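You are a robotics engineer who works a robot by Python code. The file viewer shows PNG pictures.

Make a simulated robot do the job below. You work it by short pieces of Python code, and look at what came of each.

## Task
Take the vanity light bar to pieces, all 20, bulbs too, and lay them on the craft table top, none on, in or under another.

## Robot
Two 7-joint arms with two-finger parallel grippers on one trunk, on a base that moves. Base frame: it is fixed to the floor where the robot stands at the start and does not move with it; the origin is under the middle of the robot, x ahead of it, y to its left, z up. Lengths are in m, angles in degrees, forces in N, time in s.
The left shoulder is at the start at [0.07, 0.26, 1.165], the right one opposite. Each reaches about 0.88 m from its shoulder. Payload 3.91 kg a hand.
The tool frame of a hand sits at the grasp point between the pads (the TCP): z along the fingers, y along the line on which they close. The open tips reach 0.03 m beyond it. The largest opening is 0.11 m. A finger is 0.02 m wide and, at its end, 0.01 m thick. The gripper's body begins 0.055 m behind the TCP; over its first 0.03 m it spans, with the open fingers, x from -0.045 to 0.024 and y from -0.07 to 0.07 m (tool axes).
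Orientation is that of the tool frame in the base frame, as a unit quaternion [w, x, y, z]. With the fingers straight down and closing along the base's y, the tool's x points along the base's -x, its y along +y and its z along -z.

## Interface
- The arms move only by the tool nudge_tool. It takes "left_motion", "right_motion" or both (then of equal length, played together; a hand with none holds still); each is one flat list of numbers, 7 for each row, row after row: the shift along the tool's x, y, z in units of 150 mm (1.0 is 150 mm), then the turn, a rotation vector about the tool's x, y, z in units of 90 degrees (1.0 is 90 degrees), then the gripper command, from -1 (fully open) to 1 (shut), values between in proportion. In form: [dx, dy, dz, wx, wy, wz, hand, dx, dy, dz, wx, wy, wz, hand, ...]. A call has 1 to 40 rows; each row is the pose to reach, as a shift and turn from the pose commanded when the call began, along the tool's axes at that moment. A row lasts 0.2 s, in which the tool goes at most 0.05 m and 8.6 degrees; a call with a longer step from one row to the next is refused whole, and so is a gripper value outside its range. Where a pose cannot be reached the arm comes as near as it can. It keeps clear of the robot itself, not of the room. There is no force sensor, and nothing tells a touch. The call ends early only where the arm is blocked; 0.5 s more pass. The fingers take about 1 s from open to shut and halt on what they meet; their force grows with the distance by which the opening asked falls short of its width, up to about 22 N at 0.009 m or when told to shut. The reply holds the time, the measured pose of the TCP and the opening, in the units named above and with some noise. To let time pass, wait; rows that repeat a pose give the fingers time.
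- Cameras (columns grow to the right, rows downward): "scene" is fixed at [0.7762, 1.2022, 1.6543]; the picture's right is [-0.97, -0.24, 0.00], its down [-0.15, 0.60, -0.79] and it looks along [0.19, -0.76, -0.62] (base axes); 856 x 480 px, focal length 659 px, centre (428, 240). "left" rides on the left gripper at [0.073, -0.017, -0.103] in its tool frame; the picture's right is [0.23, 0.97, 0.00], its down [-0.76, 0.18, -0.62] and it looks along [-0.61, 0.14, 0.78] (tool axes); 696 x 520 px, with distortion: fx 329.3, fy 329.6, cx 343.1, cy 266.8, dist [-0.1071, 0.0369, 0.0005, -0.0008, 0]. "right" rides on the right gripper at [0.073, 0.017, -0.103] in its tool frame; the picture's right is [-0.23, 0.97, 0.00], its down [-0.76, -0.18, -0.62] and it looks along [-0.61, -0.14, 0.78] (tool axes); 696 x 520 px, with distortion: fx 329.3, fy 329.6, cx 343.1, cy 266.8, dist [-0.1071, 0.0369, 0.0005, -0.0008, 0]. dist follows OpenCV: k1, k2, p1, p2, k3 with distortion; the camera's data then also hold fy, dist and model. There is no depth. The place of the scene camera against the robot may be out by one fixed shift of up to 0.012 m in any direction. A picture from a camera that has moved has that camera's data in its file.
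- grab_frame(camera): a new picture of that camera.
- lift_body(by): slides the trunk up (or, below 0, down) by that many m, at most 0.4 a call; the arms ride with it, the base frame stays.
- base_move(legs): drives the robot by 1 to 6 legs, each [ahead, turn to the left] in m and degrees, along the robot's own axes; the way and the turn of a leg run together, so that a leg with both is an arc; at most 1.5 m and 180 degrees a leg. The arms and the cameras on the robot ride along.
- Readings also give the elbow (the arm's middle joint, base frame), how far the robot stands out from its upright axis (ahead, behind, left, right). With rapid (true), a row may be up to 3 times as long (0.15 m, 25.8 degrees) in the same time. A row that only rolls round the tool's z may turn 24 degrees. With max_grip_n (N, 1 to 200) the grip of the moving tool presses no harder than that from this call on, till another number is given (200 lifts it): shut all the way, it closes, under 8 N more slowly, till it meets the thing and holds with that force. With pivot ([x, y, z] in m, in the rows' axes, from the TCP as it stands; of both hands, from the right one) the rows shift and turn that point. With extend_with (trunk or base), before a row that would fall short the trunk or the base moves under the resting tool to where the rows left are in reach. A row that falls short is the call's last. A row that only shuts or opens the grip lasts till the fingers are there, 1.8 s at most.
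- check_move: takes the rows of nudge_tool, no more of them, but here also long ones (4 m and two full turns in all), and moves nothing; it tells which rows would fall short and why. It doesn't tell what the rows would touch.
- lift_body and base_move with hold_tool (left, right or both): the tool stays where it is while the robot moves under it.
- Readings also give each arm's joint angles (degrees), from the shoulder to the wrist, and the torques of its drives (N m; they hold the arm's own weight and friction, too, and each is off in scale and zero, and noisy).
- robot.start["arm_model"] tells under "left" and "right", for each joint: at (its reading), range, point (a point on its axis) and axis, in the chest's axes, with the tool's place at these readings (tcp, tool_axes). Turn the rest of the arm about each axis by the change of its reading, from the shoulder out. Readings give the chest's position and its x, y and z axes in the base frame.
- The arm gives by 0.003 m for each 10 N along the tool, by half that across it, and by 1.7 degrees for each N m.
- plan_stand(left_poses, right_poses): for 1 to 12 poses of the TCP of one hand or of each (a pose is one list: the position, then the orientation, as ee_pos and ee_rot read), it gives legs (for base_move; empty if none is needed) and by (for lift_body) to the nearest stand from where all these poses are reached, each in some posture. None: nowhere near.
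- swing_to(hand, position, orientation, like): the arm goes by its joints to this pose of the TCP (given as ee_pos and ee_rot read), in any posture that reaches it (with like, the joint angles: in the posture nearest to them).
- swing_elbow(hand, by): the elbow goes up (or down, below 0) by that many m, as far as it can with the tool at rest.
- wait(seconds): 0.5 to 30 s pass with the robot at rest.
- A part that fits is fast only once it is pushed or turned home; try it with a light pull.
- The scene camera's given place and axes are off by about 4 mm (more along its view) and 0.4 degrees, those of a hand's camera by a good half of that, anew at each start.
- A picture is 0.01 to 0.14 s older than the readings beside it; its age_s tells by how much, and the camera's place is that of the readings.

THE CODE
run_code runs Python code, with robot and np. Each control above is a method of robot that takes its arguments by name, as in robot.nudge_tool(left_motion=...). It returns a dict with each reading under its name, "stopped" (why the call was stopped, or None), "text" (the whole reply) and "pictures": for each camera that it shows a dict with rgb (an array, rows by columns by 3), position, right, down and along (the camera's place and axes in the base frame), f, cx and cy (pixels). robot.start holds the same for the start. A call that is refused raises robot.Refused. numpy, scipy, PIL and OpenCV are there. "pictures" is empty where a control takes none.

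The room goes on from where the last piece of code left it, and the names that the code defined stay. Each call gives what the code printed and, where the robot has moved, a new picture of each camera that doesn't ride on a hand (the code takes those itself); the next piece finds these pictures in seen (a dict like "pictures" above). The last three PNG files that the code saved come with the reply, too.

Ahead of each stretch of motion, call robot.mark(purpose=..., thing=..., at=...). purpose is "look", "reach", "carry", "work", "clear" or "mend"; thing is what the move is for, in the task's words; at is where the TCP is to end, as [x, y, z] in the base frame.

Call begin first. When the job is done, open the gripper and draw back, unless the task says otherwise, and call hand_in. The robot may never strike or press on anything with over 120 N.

Request:
begin()

```text
The code runs in /workdir/runs/start0.
time_s: 0.0
left_ee_pos: [0.4967, 0.3489, 1.1435]
left_ee_rot: [-0.001, 0.0, 1.0, 0.0]
left_grip_width: 0.11
left_joint angles: [-34.3, 145.2, 44.0, 100.5, -74.6, 40.8, 143.0]
left_joint torques: [22.27, 5.05, 4.2, -3.25, 0.12, -0.07, -0.18]
left_elbow: [0.2696, 0.4576, 1.4183]
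right_ee_pos: [0.4493, -0.0864, 1.021]
right_ee_rot: [-0.001, 0.001, 1.0, 0.001]
right_grip_width: 0.11
right_joint angles: [112.3, 14.1, -95.5, 112.4, -81.6, 19.9, -171.2]
right_joint torques: [20.18, 3.03, 4.31, -0.61, -0.51, 0.33, 0.04]
right_elbow: [0.4162, -0.3221, 1.3028]
trunk travel left (down, up): [-0.675, 0.265]
robot x, y, heading: [0.0013, 0.0017, -0.0]
stands out: [0.551, 0.284, 0.542, 0.383]
chest position: [0.0007, 0.0004, 1.1646]
chest axes: [[1.0, 0.0, -0.0002], [0.0, 1.0, -0.0001], [0.0002, 0.0001, 1.0]]
at 0 s; pictures: scene
```

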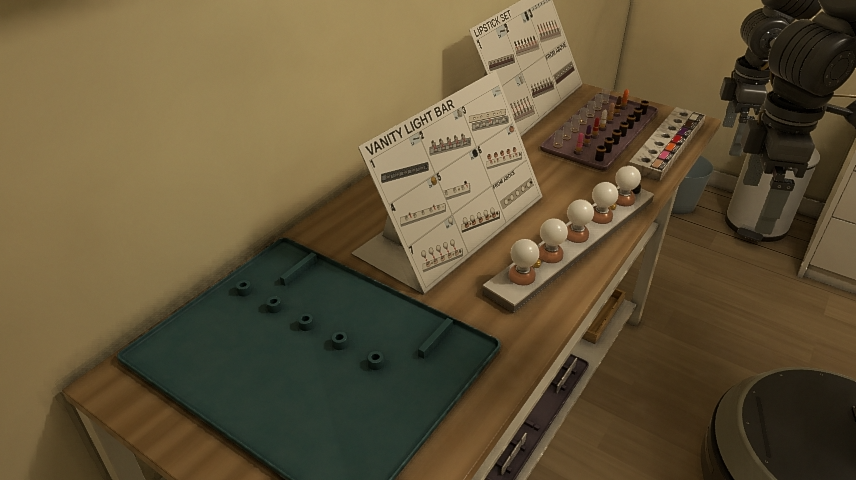

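```python
from PIL import Image
import cv2, json
print(robot.start.keys())
print(robot.start['arm_model'])
s=robot.start['pictures']['scene']
print({k:v for k,v in s.items() if k!='rgb'})
im=Image.fromarray(s['rgb'])
im.crop((340,50,680,330)).resize((1360,1120),Image.LANCZOS).save('a.png')
for c in ['left','right']:
    r=robot.grab_frame(camera=c)
    p=r['pictures'][c]
    print({k:v for k,v in p.items() if k!='rgb'})
    Image.fromarray(p['rgb']).save(c+'.png')
```

```text
dict_keys(['stopped', 'text', 'time_s', 'left_ee_pos', 'left_ee_rot', 'left_grip_width', 'left_joint angles', 'left_joint torques', 'left_elbow', 'right_ee_pos', 'right_ee_rot', 'right_grip_width', 'right_joint angles', 'right_joint torques', 'right_elbow', 'trunk travel left (down, up)', 'robot x, y, heading', 'stands out', 'chest position', 'chest axes', 'pictures', 'arm_model'])
{'left': {'at': [-34.34, 145.24, 43.98, 100.53, -74.59, 40.79, 142.99], 'range': [[-66.0, 170.0], [-23.0, 147.0], [-147.0, 147.0], [2.0, 144.0], [-84.0, 84.0], [-115.0, 115.0], [-172.0, 172.0]], 'point': [[0.0698, 0.1877, 0.0001], [0.0698, 0.26, 0.0001], [0.1224, 0.3247, 0.0771], [0.2705, 0.4581, 0.2544], [0.4561, 0.3179, 0.2278], [0.4965, 0.3484, 0.1691], [0.4965, 0.3483, 0.1141]], 'axis': [[0.0, -1.0, -0.0001], [0.8258, 0.0001, -0.564], [-0.4634, -0.5701, -0.6785], [0.342, 0.5912, -0.7304], [-0.6049, -0.4562, -0.6526], [-0.6023, 0.7983, 0.0003], [0.0009, 0.0003, 1.0]], 'slides': [False, False, False, False, False, False, False], 'tcp': [0.4963, 0.3483, -0.0209], 'tool_axes': [[-1.0, -0.0005, 0.0009], [-0.0005, 1.0, -0.0003], [-0.0009, -0.0003, -1.0]]}, 'right': {'at': [112.26, 14.13, -95.5, 112.45, -81.6, 19.91, -171.23], 'range': [[-66.0, 170.0], [-23.0, 147.0], [-147.0, 147.0], [2.0, 144.0], [-84.0, 84.0], [-115.0, 115.0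], [-172.0, 172.0]], 'point': [[0.0698, -0.1879, 0.0001], [0.0698, -0.2603, 0.0001], [0.1717, -0.288, 0.0418], [0.4175, -0.3227, 0.1392], [0.4228, -0.0896, 0.118], [0.4489, -0.0856, 0.0451], [0.4489, -0.0856, -0.0099]], 'axis': [[0.0, -1.0, -0.0001], [0.3789, 0.0001, -0.9254], [0.8974, -0.2442, 0.3674], [-0.3556, 0.0928, 0.93], [0.9291, 0.1429, 0.341], [-0.1521, 0.9884, 0.0003], [0.0004, 0.0004, -1.0]], 'slides': [False, False, False, False, False, False, False], 'tcp': [0.449, -0.0855, -0.1449], 'tool_axes': [[-1.0, 0.0004, -0.0004], [0.0004, 1.0, 0.0004], [0.0004, 0.0004, -1.0]]}}
{'position': array([0.7762, 1.2022, 1.6543]), 'right': array([-0.9699, -0.2433,  0.    ]), 'down': array([-0.1506,  0.6004, -0.7854]), 'along': array([ 0.1911, -0.7618, -0.619 ]), 'f': 659.4, 'cx': 428.0, 'cy': 240.0, 'age_s': 0.056}
{'position': array([0.4239, 0.3304, 1.2471]), 'right': array([-2.286e-01,  9.735e-01, -2.000e-04]), 'down': array([0.7626, 0.1792, 0.6216]), 'along': array([ 0.6052,  0.1419, -0.7833]), 'f': 329.3, 'cx': 343.1, 'cy': 266.8, 'fy': 329.6, 'dist': array([-0.1071,  0.0369,  0.0005, -0.0008,  0.    ]), 'model': 'radial', 'age_s': 0.026}
{'position': array([ 0.3773, -0.0678,  1.1227]), 'right': array([2.279e-01, 9.737e-01, 7.000e-04]), 'down': array([ 0.7615, -0.1786,  0.6231]), 'along': array([ 0.6068, -0.1414, -0.7822]), 'f': 329.3, 'cx': 343.1, 'cy': 266.8, 'fy': 329.6, 'dist': array([-0.1071,  0.0369,  0.0005, -0.0008,  0.    ]), 'model': 'radial', 'age_s': 0.023}
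at 0 s; pictures: a.png, left.png, right.png
```

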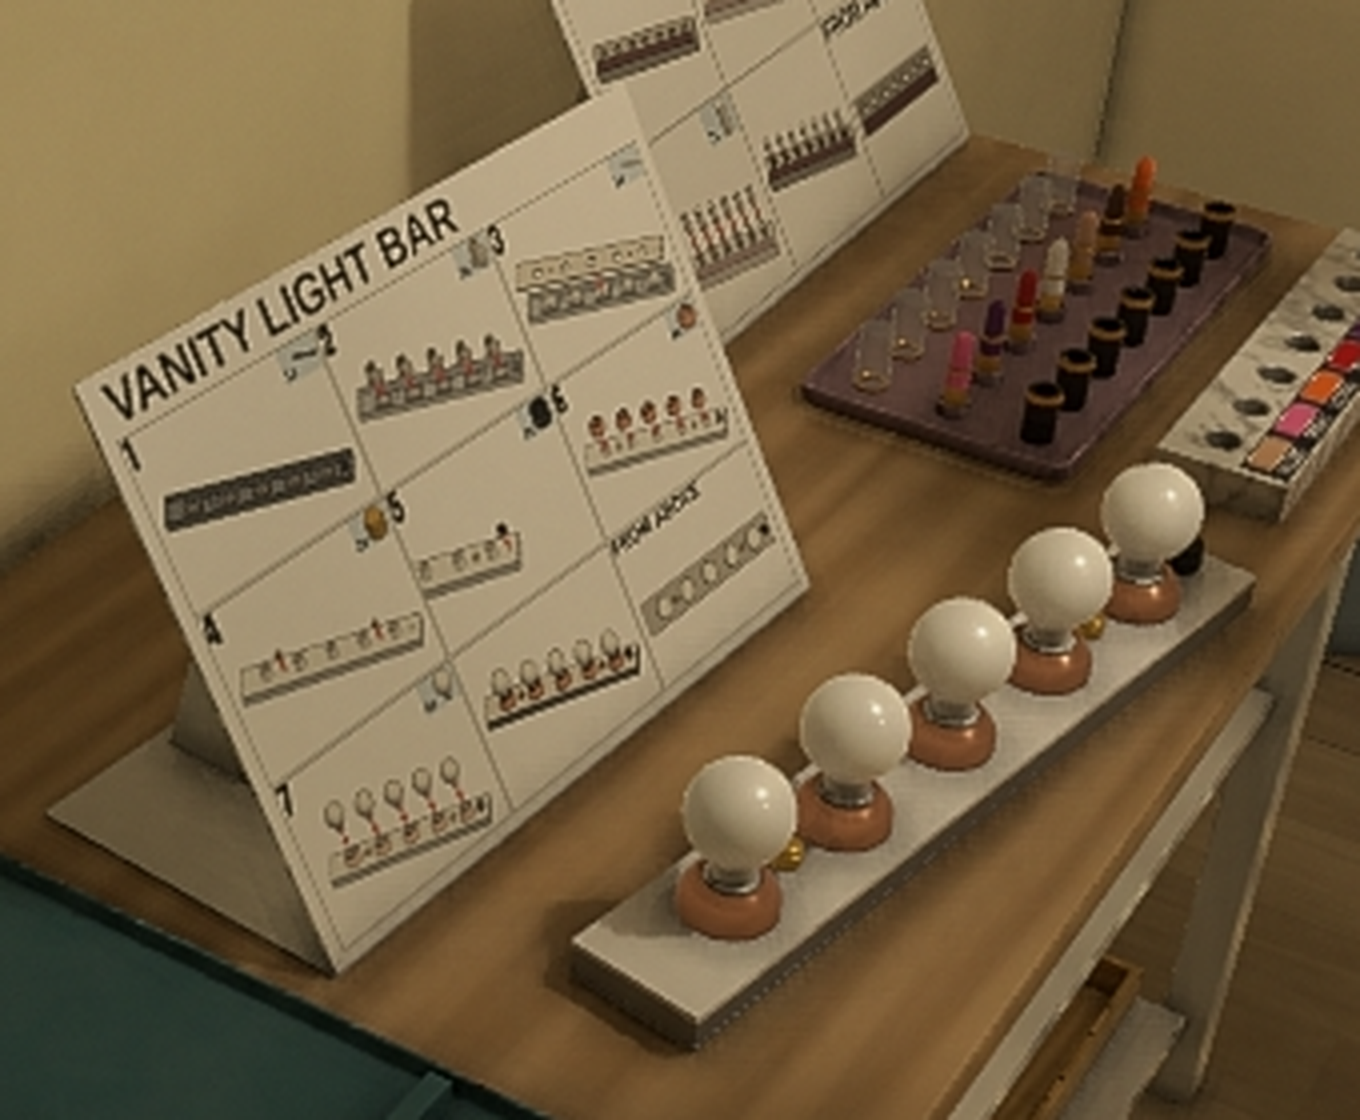

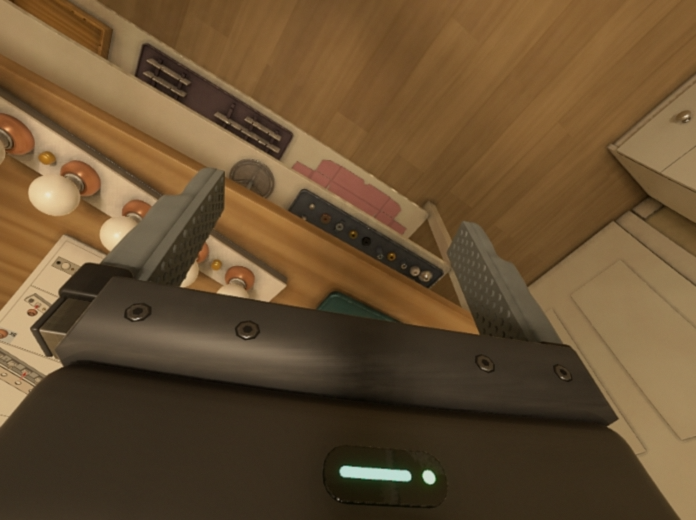

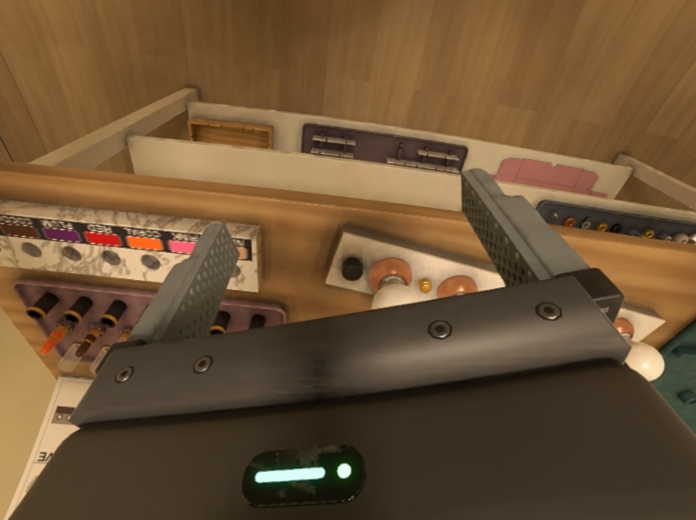

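```python
from scipy.spatial.transform import Rotation as Rot, Slerp
from scipy.optimize import least_squares
np.set_printoptions(precision=4,suppress=True,linewidth=160)
def Kd(p):
    K=np.array([[p['f'],0,p['cx']],[0,p.get('fy',p['f']),p['cy']],[0,0,1.]])
    d=np.array(p.get('dist',np.zeros(5)),float)
    return K,d
def Rc(p):
    R=np.array([p['right'],p['down'],p['along']],float).T
    u,s,vt=np.linalg.svd(R); return u@vt
def ray(p,uv):
    K,d=Kd(p)
    n=cv2.undistortPointsIter(np.array([[uv]],float),K,d,None,None,(3,50,1e-9))[0,0]
    v=Rc(p)@np.array([n[0],n[1],1.]); return np.array(p['position'],float),v/np.linalg.norm(v)
def onz(p,uv,z):
    o,v=ray(p,uv); return o+v*(z-o[2])/v[2]
def proj(p,X):
    X=np.atleast_2d(np.array(X,float)); K,d=Kd(p)
    c=(X-np.array(p['position']))@Rc(p)
    x=c[:,0]/c[:,2]; y=c[:,1]/c[:,2]; r2=x*x+y*y
    k=1+d[0]*r2+d[1]*r2*r2+d[4]*r2**3
    xd=x*k+2*d[2]*x*y+d[3]*(r2+2*x*x); yd=y*k+d[2]*(r2+2*y*y)+2*d[3]*x*y
    out=np.stack([K[0,0]*xd+K[0,2],K[1,1]*yd+K[1,2]],1)
    out[c[:,2]<=0]=-1e4
    return out
def tri(obs):
    A=np.zeros((3,3));b=np.zeros(3);rs=[]
    for p,uv in obs:
        o,v=ray(p,uv);M=np.eye(3)-np.outer(v,v);A+=M;b+=M@o;rs.append((o,M))
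    X=np.linalg.solve(A,b)
    return X,[round(float(np.linalg.norm(M@(X-o))),4) for o,M in rs]
def crop(p,box,sc,name,grid=20,gain=1.0,pts=None):
    rgb=p['rgb'] if isinstance(p,dict) else p
    x0,y0,x1,y1=box
    M=np.array([[sc,0,-x0*sc],[0,sc,-y0*sc]],float)
    a=cv2.warpAffine(rgb,M,(int((x1-x0)*sc),int((y1-y0)*sc)),flags=cv2.INTER_CUBIC)
    a=np.clip(a.astype(float)*gain,0,255).astype(np.uint8).copy()
    if grid:
        for x in range((x0//grid+1)*grid,x1,grid):
            cv2.line(a,(int((x-x0)*sc),0),(int((x-x0)*sc),8),(0,255,255),1);cv2.putText(a,str(x),(int((x-x0)*sc)-12,20),0,0.4,(0,255,255),1)
        for y in range((y0//grid+1)*grid,y1,grid):
            cv2.line(a,(0,int((y-y0)*sc)),(8,int((y-y0)*sc)),(0,255,255),1);cv2.putText(a,str(y),(10,int((y-y0)*sc)+4),0,0.4,(0,255,255),1)
    if pts is not None:
        for u,v in pts: cv2.circle(a,(int(round((u-x0)*sc)),int(round((v-y0)*sc))),2,(0,255,0),-1)
    Image.fromarray(a).save(name); return a
S0=robot.start['pictures']['scene']
L0=robot.grab_frame(camera='left')['pictures']['left']
R0=robot.grab_frame(camera='right')['pictures']['right']
crop(S0,(470,150,680,330),6,'a.png',gain=1.3)
crop(L0,(0,60,330,330),4,'b.png',gain=1.2)
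crop(R0,(300,200,696,400),3.5,'c.png',gain=1.2)
```

```text
at 0 s; pictures: a.png, b.png, c.png
```

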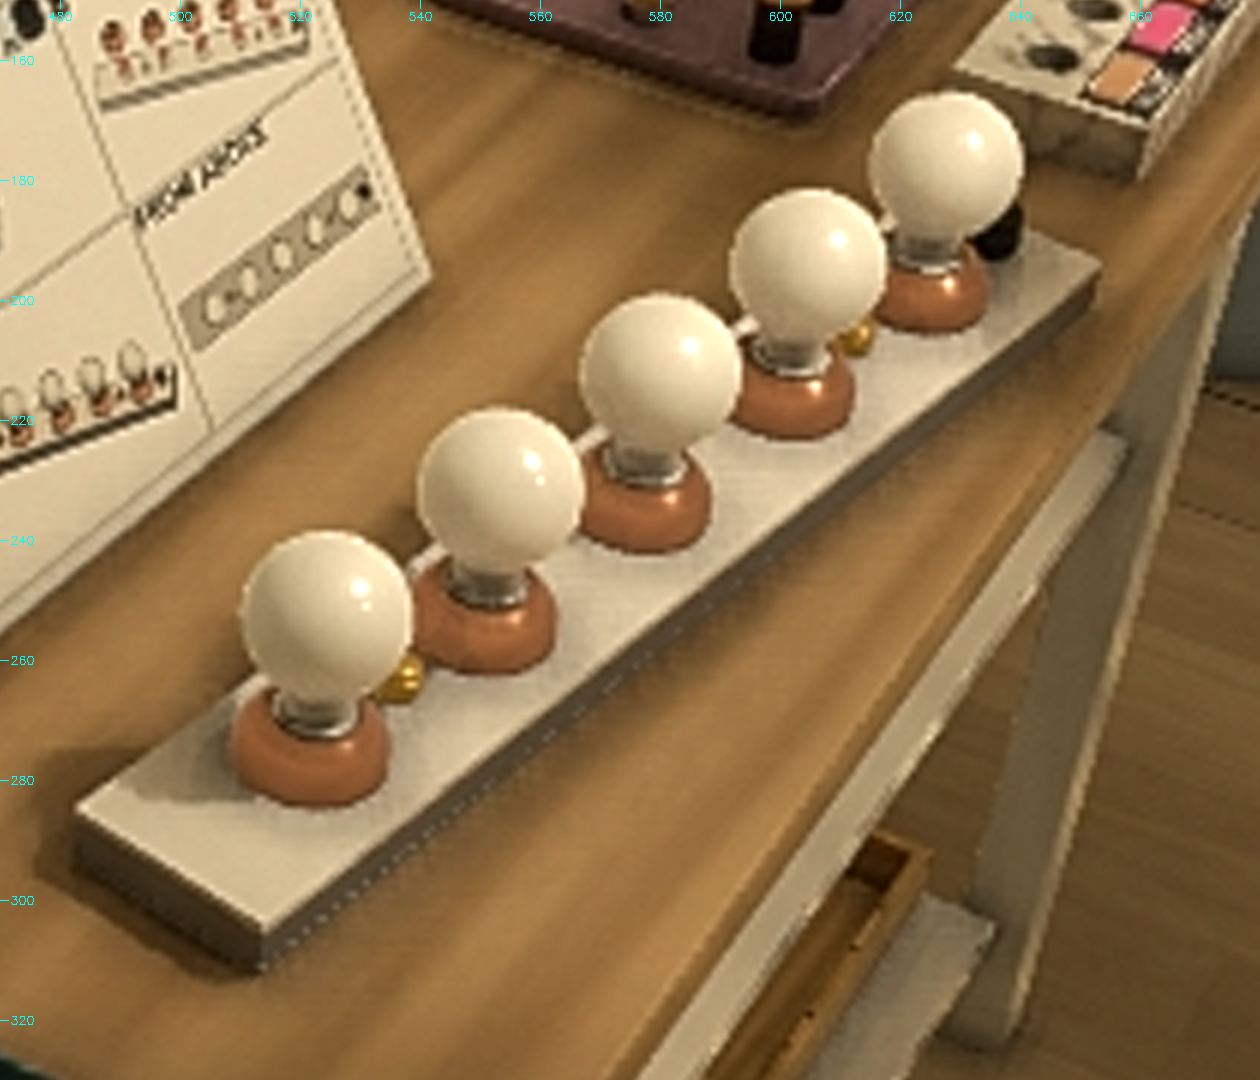

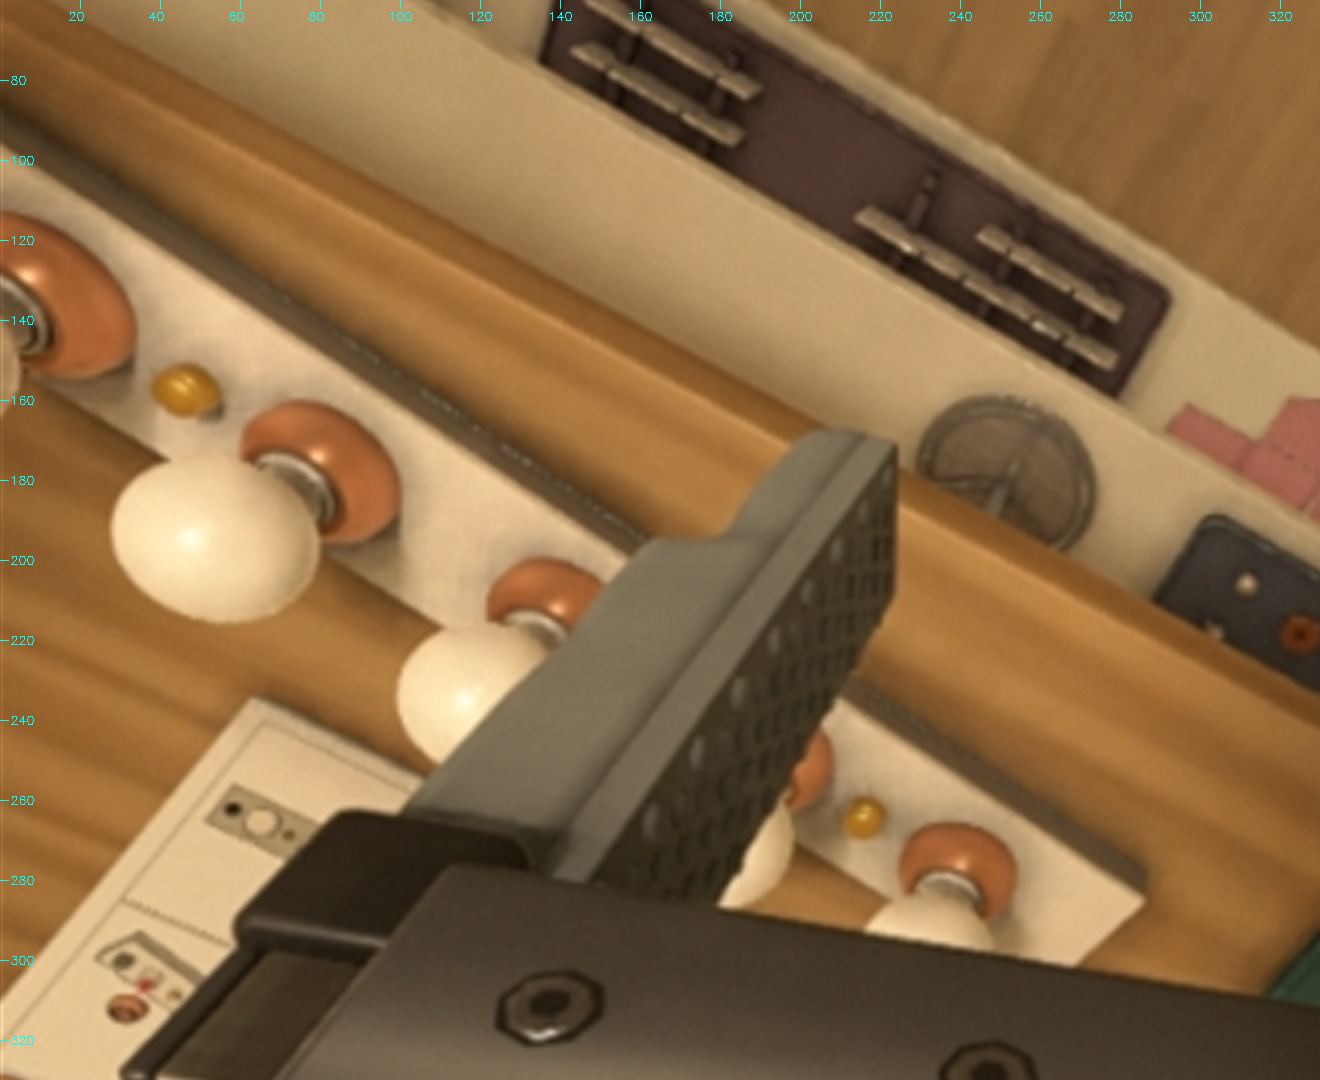

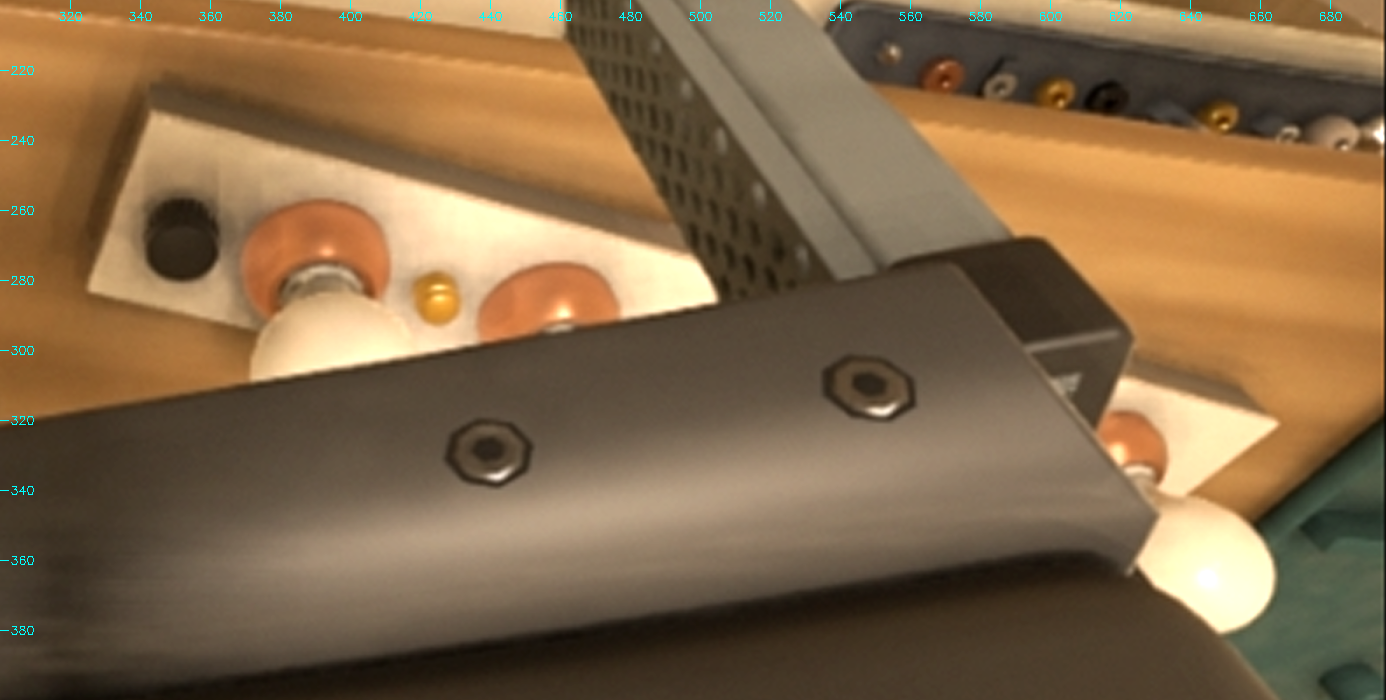

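```python
P={
'cornFL':[(S0,(513.5,305.0)),(L0,(286,285.5)),(R0,(664.5,321))],
'cornFLb':[(S0,(513.5,311.5)),(L0,(286.5,277))],
'cornFR':[(S0,(653.3,194.5)),(R0,(343.5,231.5))],
'cornFRb':[(S0,(652.5,200.5)),(R0,(343.5,224.5))],
'nutL':[(S0,(536.7,263)),(L0,(216,264.3))],
'nutR':[(S0,(612.3,206)),(L0,(46.5,157.5)),(R0,(424.5,285))],
'b1':[(S0,(524.5,252.7)),(R0,(644,361.5))],
'b4':[(S0,(604.7,194.2)),(L0,(53,194.5))],
}
for k,o in P.items():
    print(k,tri(o), tri(o[1:]) if len(o)>2 else '')
```

```text
cornFL (array([0.8304, 0.3215, 0.8139]), [0.0075, 0.0059, 0.0043]) (array([0.8208, 0.32  , 0.8181]), [0.0016, 0.0016])
cornFLb (array([0.8319, 0.3148, 0.7892]), [0.0066, 0.0066]) 
cornFR (array([ 0.5779, -0.1157,  0.8094]), [0.0064, 0.0064]) 
cornFRb (array([ 0.577 , -0.1153,  0.7943]), [0.0055, 0.0055]) 
nutL (array([0.807 , 0.1949, 0.8152]), [0.005, 0.005]) 
nutR (array([ 0.6652, -0.0351,  0.8201]), [0.0073, 0.0063, 0.0046]) (array([ 0.656 , -0.0316,  0.8269]), [0.0005, 0.0005])
b1 (array([0.8284, 0.2497, 0.8798]), [0.0061, 0.0061]) 
b4 (array([ 0.6931, -0.0132,  0.8611]), [0.0032, 0.0032])
at 0 s; pictures: none, as the robot has not moved
```

```python
def adj(p,t,r=(0,0,0)):
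    q=dict(p); q['position']=np.array(p['position'])+np.array(t)
    R=Rot.from_rotvec(r).as_matrix()
    for k in ['right','down','along']: q[k]=R@np.array(p[k])
    return q
keys=list(P)
def res(x):
    cams={id(S0):adj(S0,x[0:3],x[3:6]),id(L0):adj(L0,x[6:9],x[9:12]),id(R0):adj(R0,x[12:15],x[15:18])}
    r=[]
    for i,k in enumerate(keys):
        X=x[18+3*i:21+3*i]
        for p,uv in P[k]: r+=list((proj(cams[id(p)],X)[0]-uv)/0.7)
    r+=list(x[0:3]/0.008)+list(x[3:6]/0.005)+list(x[6:9]/0.002)+list(x[9:12]/0.003)+list(x[12:15]/0.002)+list(x[15:18]/0.003)
    return np.array(r)
x0=np.concatenate([np.zeros(18)]+[tri(P[k])[0] for k in keys])
sol=least_squares(res,x0); print(sol.x[:18].reshape(-1,3)); print(dict(zip(keys,sol.x[18:].reshape(-1,3)))); print(sol.cost)
St,Sr=sol.x[0:3],sol.x[3:6]
S=adj(S0,St,Sr)
for nm,uv in dict(tblBL=(63,392),tblFR=(719,120),tblBR=(588,84),fe1=(655,211),fe2=(571,330),fe3=(472,478)).items(): print(nm,onz(S,uv,0.795))
def ortho(p,z,xr,yr,res=0.001,org=np.zeros(2),ang=0):
    # image: up=+x , left=+y
    xs=np.arange(xr[1],xr[0],-res); ys=np.arange(yr[1],yr[0],-res)
    XX,YY=np.meshgrid(xs,ys,indexing='ij')
    c,s=np.cos(ang),np.sin(ang)
    W=np.stack([org[0]+c*XX-s*YY,org[1]+s*XX+c*YY,np.full_like(XX,z)],-1).reshape(-1,3)
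    uv=proj(p,W).reshape(XX.shape+(2,)).astype(np.float32)
    a=cv2.remap(p['rgb'],uv[...,0],uv[...,1],cv2.INTER_CUBIC)
    return a
def gridon(a,xr,yr,res,step=0.1):
    a=a.copy()
    for x in np.arange(np.ceil(xr[0]/step)*step,xr[1],step):
        r=int(round((xr[1]-x)/res)); a[r:r+1,::4]=(0,255,255); cv2.putText(a,'%.2f'%x,(2,r-2),0,0.4,(0,255,255),1)
    for y in np.arange(np.ceil(yr[0]/step)*step,yr[1],step):
        c=int(round((yr[1]-y)/res)); a[::4,c:c+1]=(0,255,255); cv2.putText(a,'%.2f'%y,(c+2,12),0,0.4,(0,255,255),1)
    return a
xr,yr=(0.2,1.6),(-0.8,1.0)
Image.fromarray(gridon(ortho(S,0.795,xr,yr,0.00125),xr,yr,0.00125)).save('a.png')
```

```text
[[-0.0104  0.0024 -0.0011]
 [-0.0013  0.0042 -0.0017]
 [ 0.0008  0.0001  0.0001]
 [ 0.0011 -0.0015 -0.0009]
 [-0.0002 -0.0003 -0.    ]
 [-0.0003  0.0005  0.0003]]
{'cornFL': array([0.8221, 0.3206, 0.8175]), 'cornFLb': array([0.8199, 0.3183, 0.7976]), 'cornFR': array([ 0.5666, -0.1119,  0.8166]), 'cornFRb': array([ 0.5662, -0.1117,  0.8018]), 'nutL': array([0.7941, 0.2017, 0.8255]), 'nutR': array([ 0.6571, -0.0318,  0.8257]), 'b1': array([0.8166, 0.2463, 0.8806]), 'b4': array([0.6804, 0.0045, 0.8767])}
3.8974864990759324
tblBL [1.503  0.6794 0.795 ]
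tblFR [ 0.3798 -0.5677  0.795 ]
tblBR [ 0.7419 -0.7098  0.795 ]
fe1 [ 0.5596 -0.0803  0.795 ]
fe2 [0.7137 0.3364 0.795 ]
fe3 [0.8299 0.6693 0.795 ]
at 0 s; pictures: a.png
```

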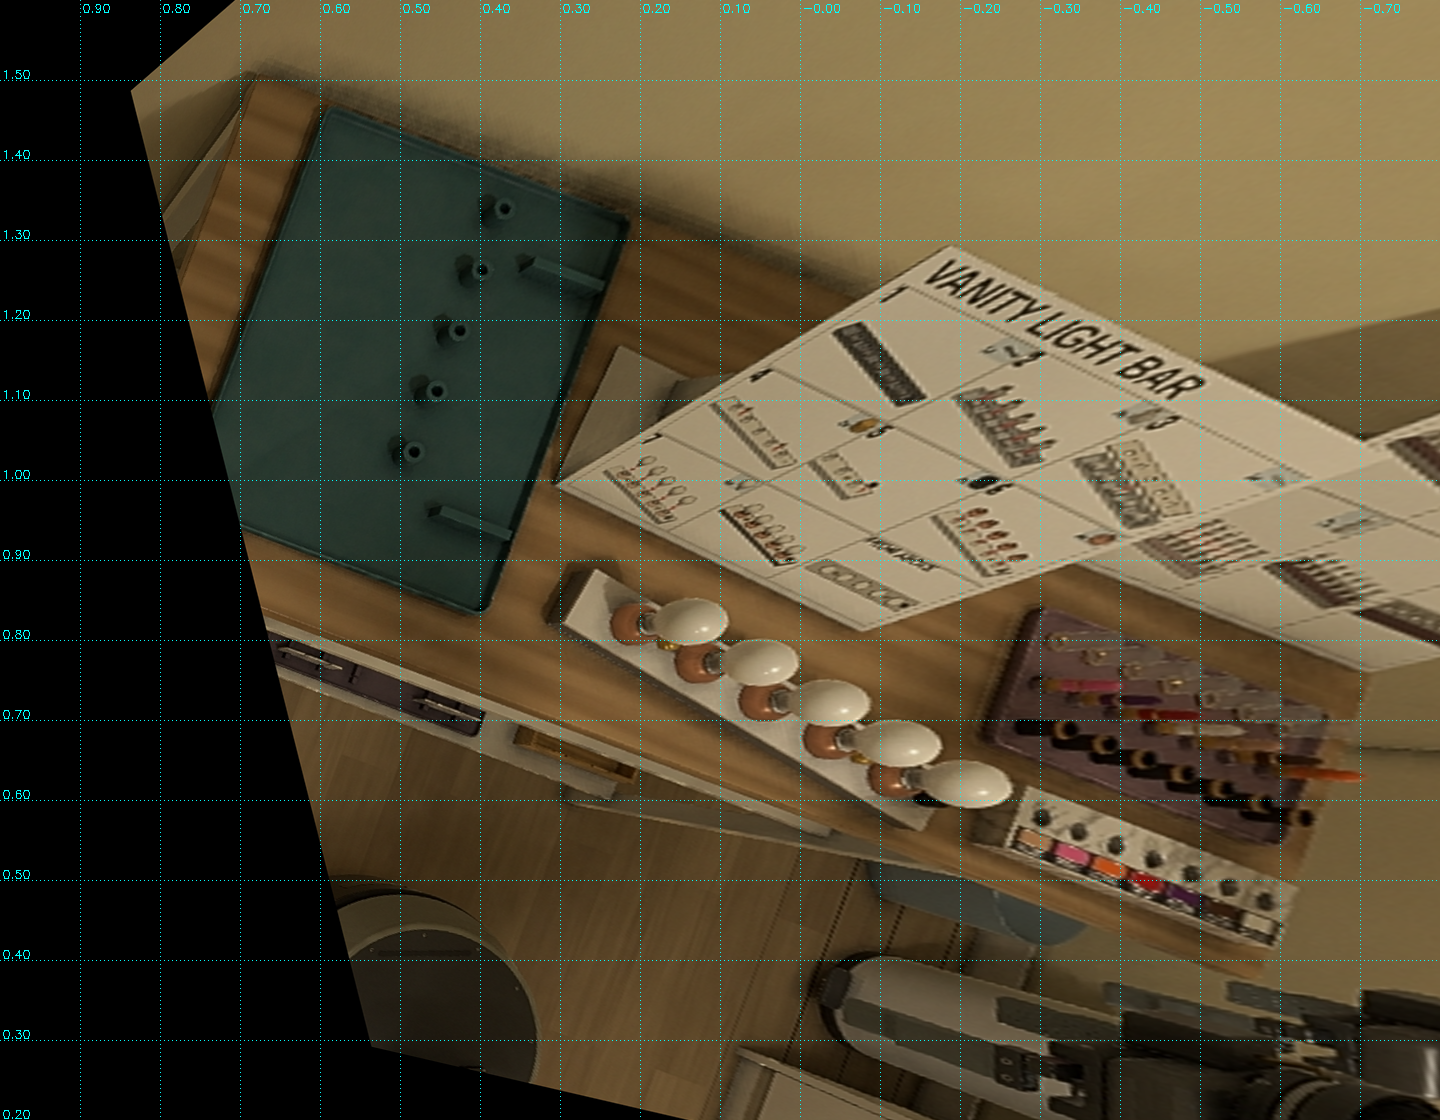

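```python
crop(S0,(440,290,700,480),4,'b.png',gain=1.3)
ZT=0.798
a=onz(S,(719,120),ZT); b=onz(S,(472,478),ZT); print(a,b, np.degrees(np.arctan2(*(b-a)[[1,0]])))
TA=np.radians(-20); 
xr,yr=(0.45,1.3),(-0.55,1.25)
Image.fromarray(gridon(ortho(S,ZT,xr,yr,0.00115,ang=TA),xr,yr,0.00115)).save('a.png')
L=adj(L0,sol.x[6:9],sol.x[9:12]); R=adj(R0,sol.x[12:15],sol.x[15:18])
Image.fromarray(np.vstack([gridon(ortho(L,ZT,(0.45,1.0),yr,0.00115,ang=TA),(0.45,1.0),yr,0.00115),gridon(ortho(R,ZT,(0.45,1.0),yr,0.00115,ang=TA),(0.45,1.0),yr,0.00115)])).save('c.png')
```

```text
[ 0.3812 -0.5615  0.798 ] [0.8297 0.6712 0.798 ] 70.00761467197505
at 0 s; pictures: b.png, a.png, c.png
```

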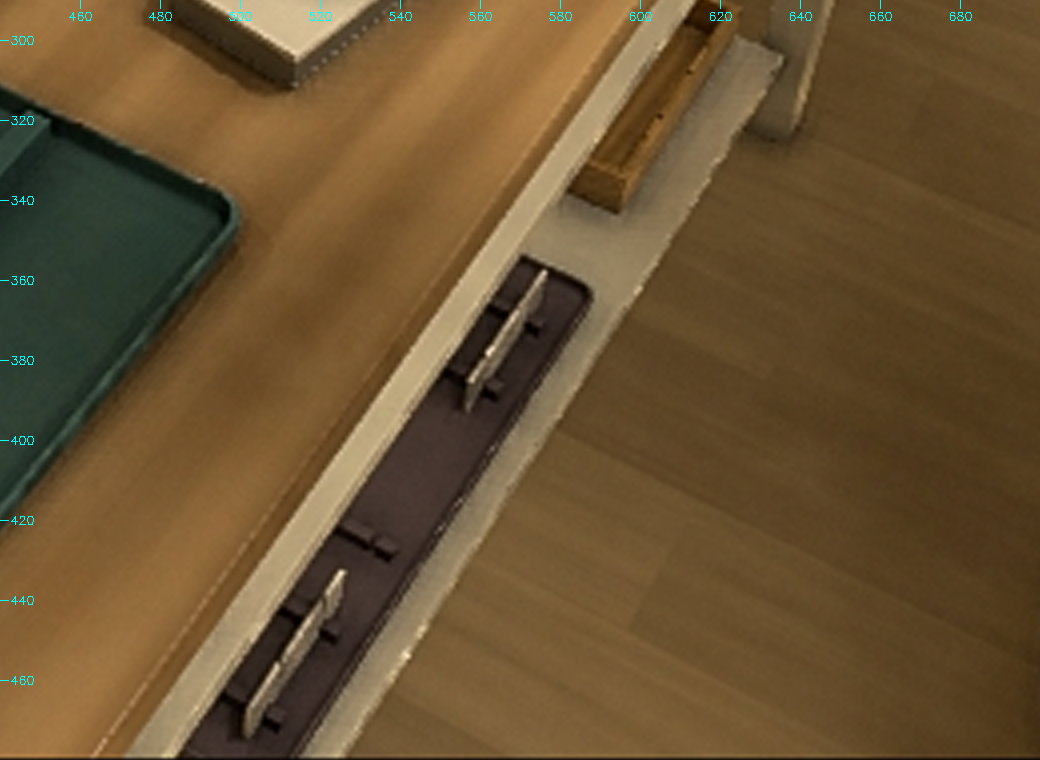

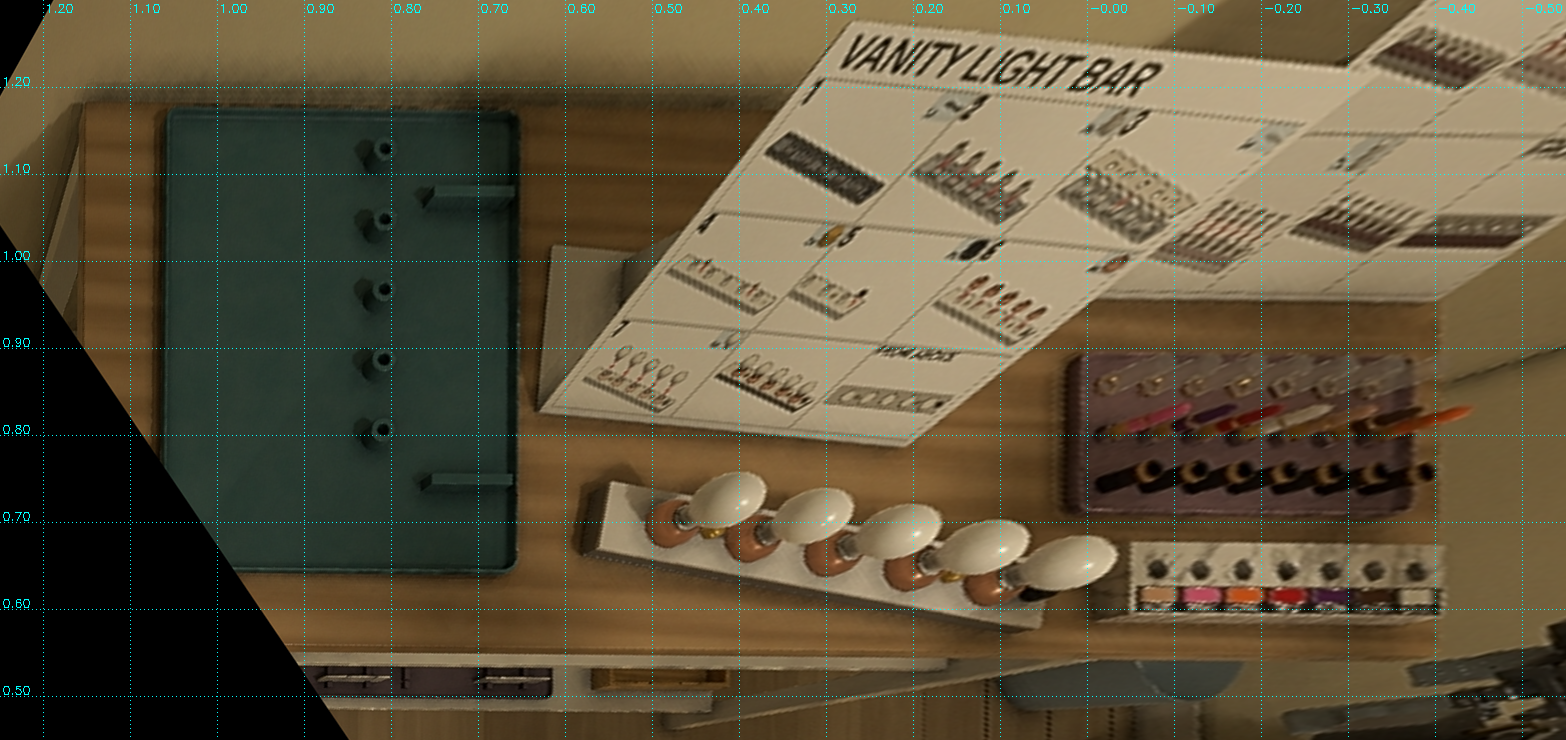

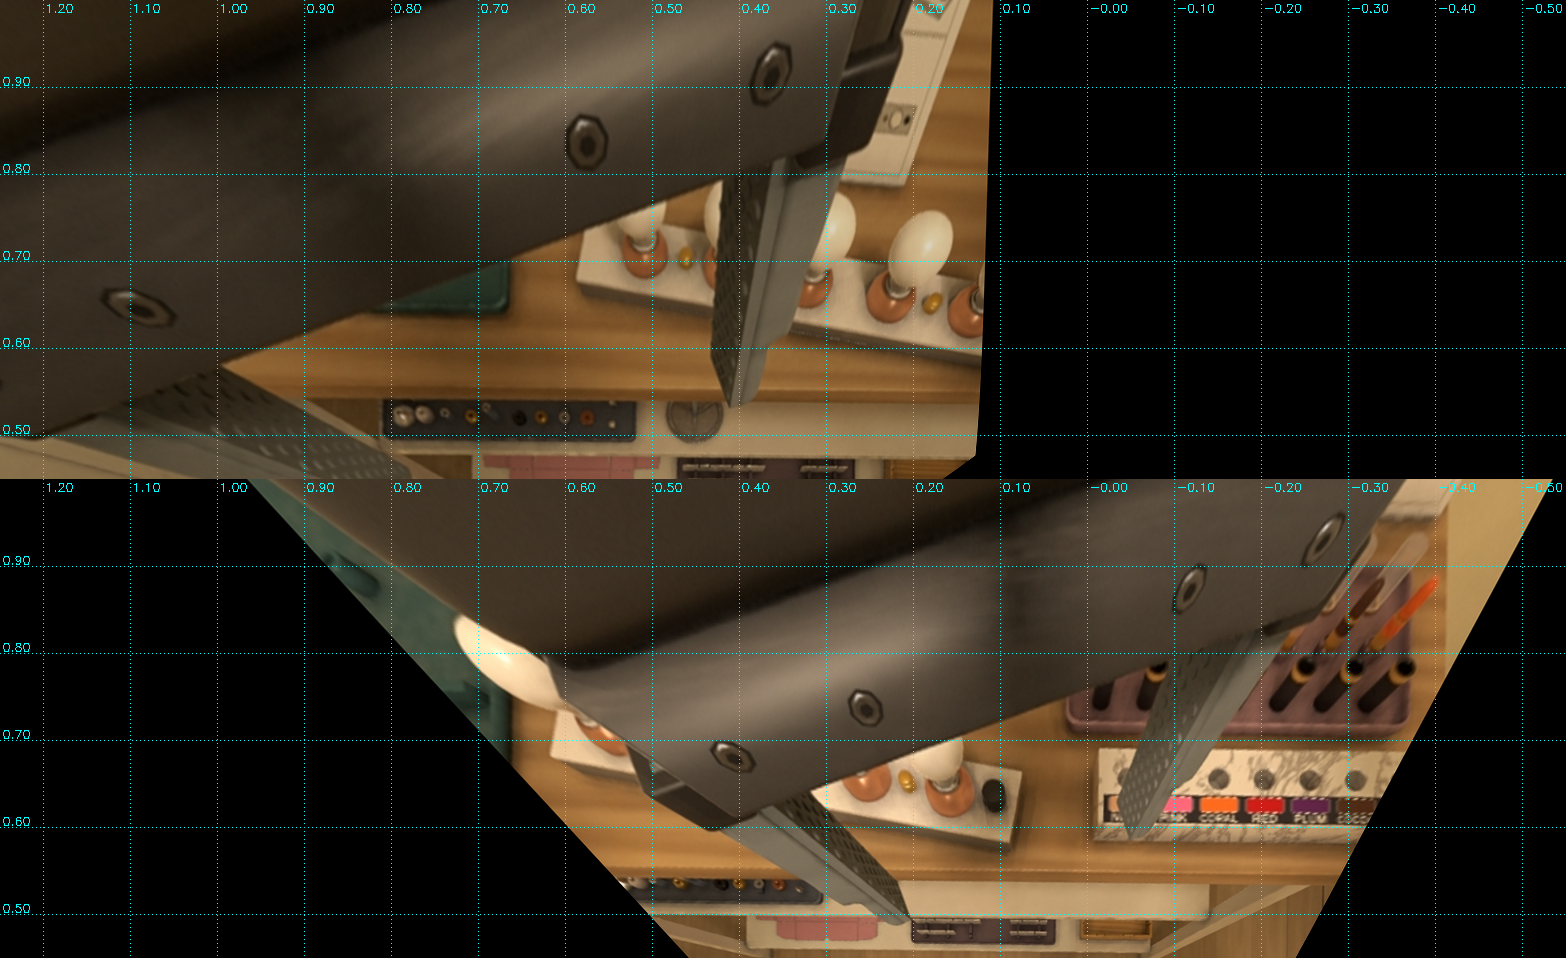

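```python
AM=robot.start['arm_model']
def rv(a,ang):
    a=np.array(a,float);a/=np.linalg.norm(a);K=np.array([[0,-a[2],a[1]],[a[2],0,-a[0]],[-a[1],a[0],0]])
    return np.eye(3)+np.sin(ang)*K+(1-np.cos(ang))*K@K
def fk(h,q,full=False):
    m=AM[h];R=np.eye(3);t=np.zeros(3);pts=[];axs=[]
    for i in range(7):
        p=np.array(m['point'][i]);a=np.array(m['axis'][i])
        pts.append(R@p+t);axs.append(R@a)
        Ri=rv(a,np.radians(q[i]-m['at'][i]))
        t=t+R@(p-Ri@p);R=R@Ri
    pos=R@np.array(m['tcp'])+t; Rt=R@np.array(m['tool_axes']).T
    return (pos,Rt,np.array(pts),np.array(axs)) if full else (pos,Rt)
def ik(h,pos,Rt,q0,it=60,margin=2):
    q=np.array(q0,float);rg=np.array(AM[h]['range'])
    for k in range(it):
        p,R,pts,axs=fk(h,q,True)
        e=np.concatenate([pos-p,0.3*Rot.from_matrix(Rt@R.T).as_rotvec()])
        if np.linalg.norm(e)<2e-4: break
        J=np.vstack([np.cross(axs,p-pts).T,0.3*axs.T])
        for _ in range(3):
            dq=J.T@np.linalg.solve(J@J.T+1e-4*np.eye(6),e)
            bad=((q>=rg[:,1]-margin-1e-6)&(dq>0))|((q<=rg[:,0]+margin+1e-6)&(dq<0))
            if not bad.any():break
            J[:,bad]=0
        dq=np.degrees(dq);dq*=min(1,20/max(1e-9,abs(dq).max()))
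        q=np.clip(q+dq,rg[:,0]+margin,rg[:,1]-margin)
    return q,np.linalg.norm(e)
def Rz(d): return rv([0,0,1],np.radians(d))
def Ry(d): return rv([0,1,0],np.radians(d))
def Rx(d): return rv([1,0,0],np.radians(d))
DOWN=np.diag([-1.,1,-1])
def T2B(u,v,z=0): return Rz(-20)@np.array([u,v,z])
def B2T(X): return np.array(X)@Rz(-20)
for h in ['left','right']:
    q0=robot.start[h+'_joint angles']
    print(h)
    sg=1 if h=='left' else -1
    for z in [-0.33,-0.2]:
      for x in [0.42,0.5,0.6,0.68]:
        row=[]
        for y in [-0.15,0,0.15,0.3,0.5,0.7]:
            q,e=ik(h,np.array([x,y*sg,z]),DOWN,q0,it=120)
            row.append('%5.3f(j5 %4.0f j7 %4.0f)'%(e,q[4],q[6]))
        print(z,x,' '.join(row))
xr,yr=(-0.6,1.2),(-0.8,1.6)
Image.fromarray(np.hstack([gridon(ortho(L,0,xr,yr,0.003),xr,yr,0.003,0.2),gridon(ortho(S,0,xr,yr,0.003),xr,yr,0.003,0.2)])).save('a.png')
# sheet plane
for nm,uv in dict(BL=(423.7,293),BR=(541.8,197.5),TL=(359,146.5),TR=(497,71)).items(): print(nm,B2T(onz(S,uv,0.80)), B2T(onz(S,uv,1.05)),B2T(onz(S,uv,1.1)))
```

```text
left
-0.33 0.42 0.341(j5  -31 j7  170) 0.220(j5  -35 j7  170) 0.110(j5  -40 j7  170) 0.012(j5  -42 j7  167) 0.000(j5  -55 j7  129) 0.000(j5  -52 j7   96)
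-0.33 0.5 0.347(j5  -29 j7  170) 0.227(j5  -38 j7  170) 0.122(j5  -43 j7  170) 0.034(j5  -42 j7  159) 0.000(j5  -43 j7  131) 0.032(j5  -10 j7  126)
-0.33 0.6 0.368(j5  -22 j7  170) 0.258(j5  -48 j7  170) 0.156(j5  -41 j7  162) 0.080(j5  -40 j7  151) 0.037(j5  -26 j7  138) 0.093(j5    8 j7  146)
-0.33 0.68 0.393(j5  -22 j7  170) 0.297(j5  -48 j7  167) 0.206(j5  -48 j7  159) 0.127(j5  -38 j7  147) 0.091(j5  -26 j7  137) 0.172(j5    6 j7  148)
-0.2 0.42 0.309(j5  -40 j7  170) 0.191(j5  -52 j7  170) 0.082(j5  -65 j7  170) 0.003(j5  -76 j7  170) 0.000(j5  -71 j7  130) 0.000(j5  -71 j7   88)
-0.2 0.5 0.310(j5  -42 j7  170) 0.191(j5  -53 j7  170) 0.077(j5  -64 j7  170) 0.000(j5  -60 j7  160) 0.000(j5  -64 j7  126) 0.000(j5  -62 j7   89)
-0.2 0.6 0.331(j5  -32 j7  170) 0.214(j5  -51 j7  170) 0.114(j5  -60 j7  162) 0.034(j5  -67 j7  145) 0.000(j5  -60 j7  118) 0.035(j5  -18 j7  126)
-0.2 0.68 0.357(j5  -31 j7  170) 0.248(j5  -46 j7  170) 0.154(j5  -55 j7  155) 0.085(j5  -61 j7  140) 0.050(j5  -56 j7  118) 0.098(j5    1 j7  145)
right
-0.33 0.42 0.015(j5  -73 j7 -170) 0.000(j5  -73 j7 -166) 0.000(j5  -49 j7 -170) 0.061(j5  -48 j7 -170) 0.161(j5  -82 j7 -170) 0.295(j5  -82 j7 -170)
-0.33 0.5 0.038(j5  -53 j7 -170) 0.000(j5  -44 j7 -170) 0.027(j5  -35 j7 -170) 0.094(j5  -47 j7 -170) 0.193(j5  -66 j7 -170) 0.310(j5  -82 j7 -170)
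-0.33 0.6 0.073(j5  -35 j7 -170) 0.032(j5  -33 j7 -170) 0.075(j5  -37 j7 -170) 0.137(j5  -45 j7 -170) 0.234(j5  -61 j7 -170) 0.346(j5  -68 j7 -170)
-0.33 0.68 0.105(j5  -27 j7 -170) 0.082(j5  -33 j7 -170) 0.116(j5  -36 j7 -170) 0.183(j5  -35 j7 -170) 0.277(j5  -57 j7 -170) 0.374(j5  -57 j7 -170)
-0.2 0.42 0.007(j5  -82 j7 -170) 0.000(j5  -78 j7 -162) 0.000(j5  -80 j7 -168) 0.049(j5  -82 j7 -170) 0.162(j5  -82 j7 -170) 0.291(j5  -82 j7 -170)
-0.2 0.5 0.026(j5  -57 j7 -170) 0.000(j5  -50 j7 -170) 0.018(j5  -32 j7 -170) 0.090(j5  -46 j7 -170) 0.194(j5  -67 j7 -170) 0.323(j5  -82 j7 -170)
-0.2 0.6 0.061(j5  -38 j7 -170) 0.017(j5  -31 j7 -170) 0.066(j5  -34 j7 -170) 0.133(j5  -45 j7 -170) 0.234(j5  -62 j7 -170) 0.349(j5  -75 j7 -170)
-0.2 0.68 0.093(j5  -26 j7 -170) 0.068(j5  -32 j7 -170) 0.107(j5  -35 j7 -170) 0.171(j5  -44 j7 -170) 0.278(j5  -59 j7 -170) 0.379(j5  -64 j7 -170)
BL [0.8259 0.633  0.8   ] [0.6741 0.856  1.05  ] [0.6437 0.9006 1.1   ]
BR [0.7832 0.2176 0.8   ] [0.6439 0.5623 1.05  ] [0.616  0.6312 1.1   ]
TL [1.2705 0.2736 0.8   ] [0.9883 0.6018 1.05  ] [0.9319 0.6675 1.1   ]
TR [ 1.2069 -0.3296  0.8   ] [0.9434 0.1754 1.05  ] [0.8907 0.2764 1.1   ]
at 0 s; pictures: a.png
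```

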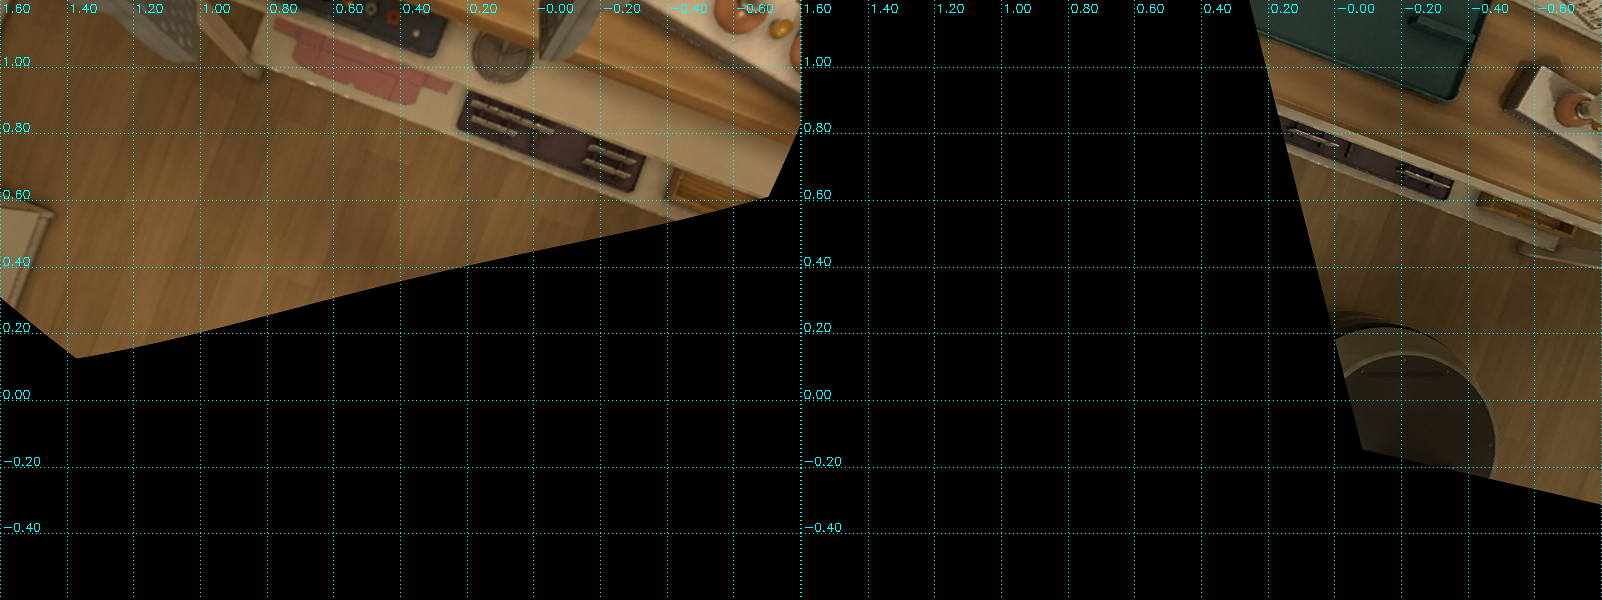

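```python
rng=np.random.default_rng(0)
def ik_free7(h,pos,Rt,q0,margin=3):
    old=AM[h]['range'][6]; AM[h]['range'][6]=[-1000,1000]
    q,e=ik(h,pos,Rt,q0,it=80,margin=margin); AM[h]['range'][6]=old
    q[6]=(q[6]+180)%360-180
    return q,e
for h in ['left','right']:
    rg=np.array(AM[h]['range']);sg=1 if h=='left' else -1
    sols=[]
    for k in range(60):
        q,e=ik_free7(h,np.array([0.46,0.15*sg,-0.27]),DOWN,rng.uniform(rg[:,0],rg[:,1]))
        if e<1e-3: sols.append(q)
    sols=sorted(sols,key=lambda q:q[0])
    print(h)
    for q in sols: print(np.round(q),fk(h,q,True)[2][3])
```

```text
left
[  96.   23. -100.  114.  -81.    2. -179.] [0.4287 0.3798 0.0328]
[  96.   23. -100.  114.  -81.    2. -179.] [0.4286 0.3797 0.0339]
[  96.   23. -100.  114.  -80.    2. -179.] [0.4286 0.3794 0.0351]
[  98.   23. -102.  114.  -79.    3. -179.] [0.4282 0.3783 0.0416]
[  98.   23. -103.  114.  -78.    3. -179.] [0.4282 0.378  0.043 ]
[ 103.   21. -110.  115.  -71.    4. -178.] [0.4262 0.3714 0.0691]
[ 106.   20. -115.  115.  -67.    5. -177.] [0.4245 0.3653 0.0856]
[ 116.   14. -132.  116.  -49.    8. -174.] [0.4144 0.3305 0.1433]
[ 119.   11. -138.  117.  -42.    9. -173.] [0.4093 0.313  0.1618]
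[ 122.    8. -143.  117.  -35.   10. -171.] [0.4035 0.2929 0.1783]
right
[  96.   23. -100.  114.  -80.    2. -179.] [ 0.4286 -0.3794  0.0347]
[  97.   23. -101.  114.  -80.    2. -179.] [ 0.4285 -0.3792  0.0361]
[  97.   23. -101.  114.  -80.    2. -179.] [ 0.4285 -0.3789  0.0379]
[ 101.   22. -107.  115.  -74.    4. -178.] [ 0.4271 -0.3744  0.0586]
[ 101.   22. -108.  115.  -74.    4. -178.] [ 0.427  -0.3739  0.0606]
[ 103.   21. -110.  115.  -71.    4. -178.] [ 0.4262 -0.3711  0.0698]
[ 116.   14. -132.  116.  -48.    9. -174.] [ 0.4138 -0.3284  0.1457]
[ 117.   13. -133.  117.  -47.    9. -174.] [ 0.4129 -0.3254  0.1491]
[ 120.   10. -139.  117.  -40.   10. -172.] [ 0.4078 -0.3081  0.1662]
[ 120.   10. -139.  117.  -40.   10. -172.] [ 0.4077 -0.3077  0.1665]
[ 120.   10. -140.  117.  -39.   10. -172.] [ 0.4068 -0.3045  0.1693]
[ 122.    7. -144.  117.  -34.   10. -171.] [ 0.4029 -0.2912  0.1795]
at 0 s; pictures: none, as the robot has not moved
```

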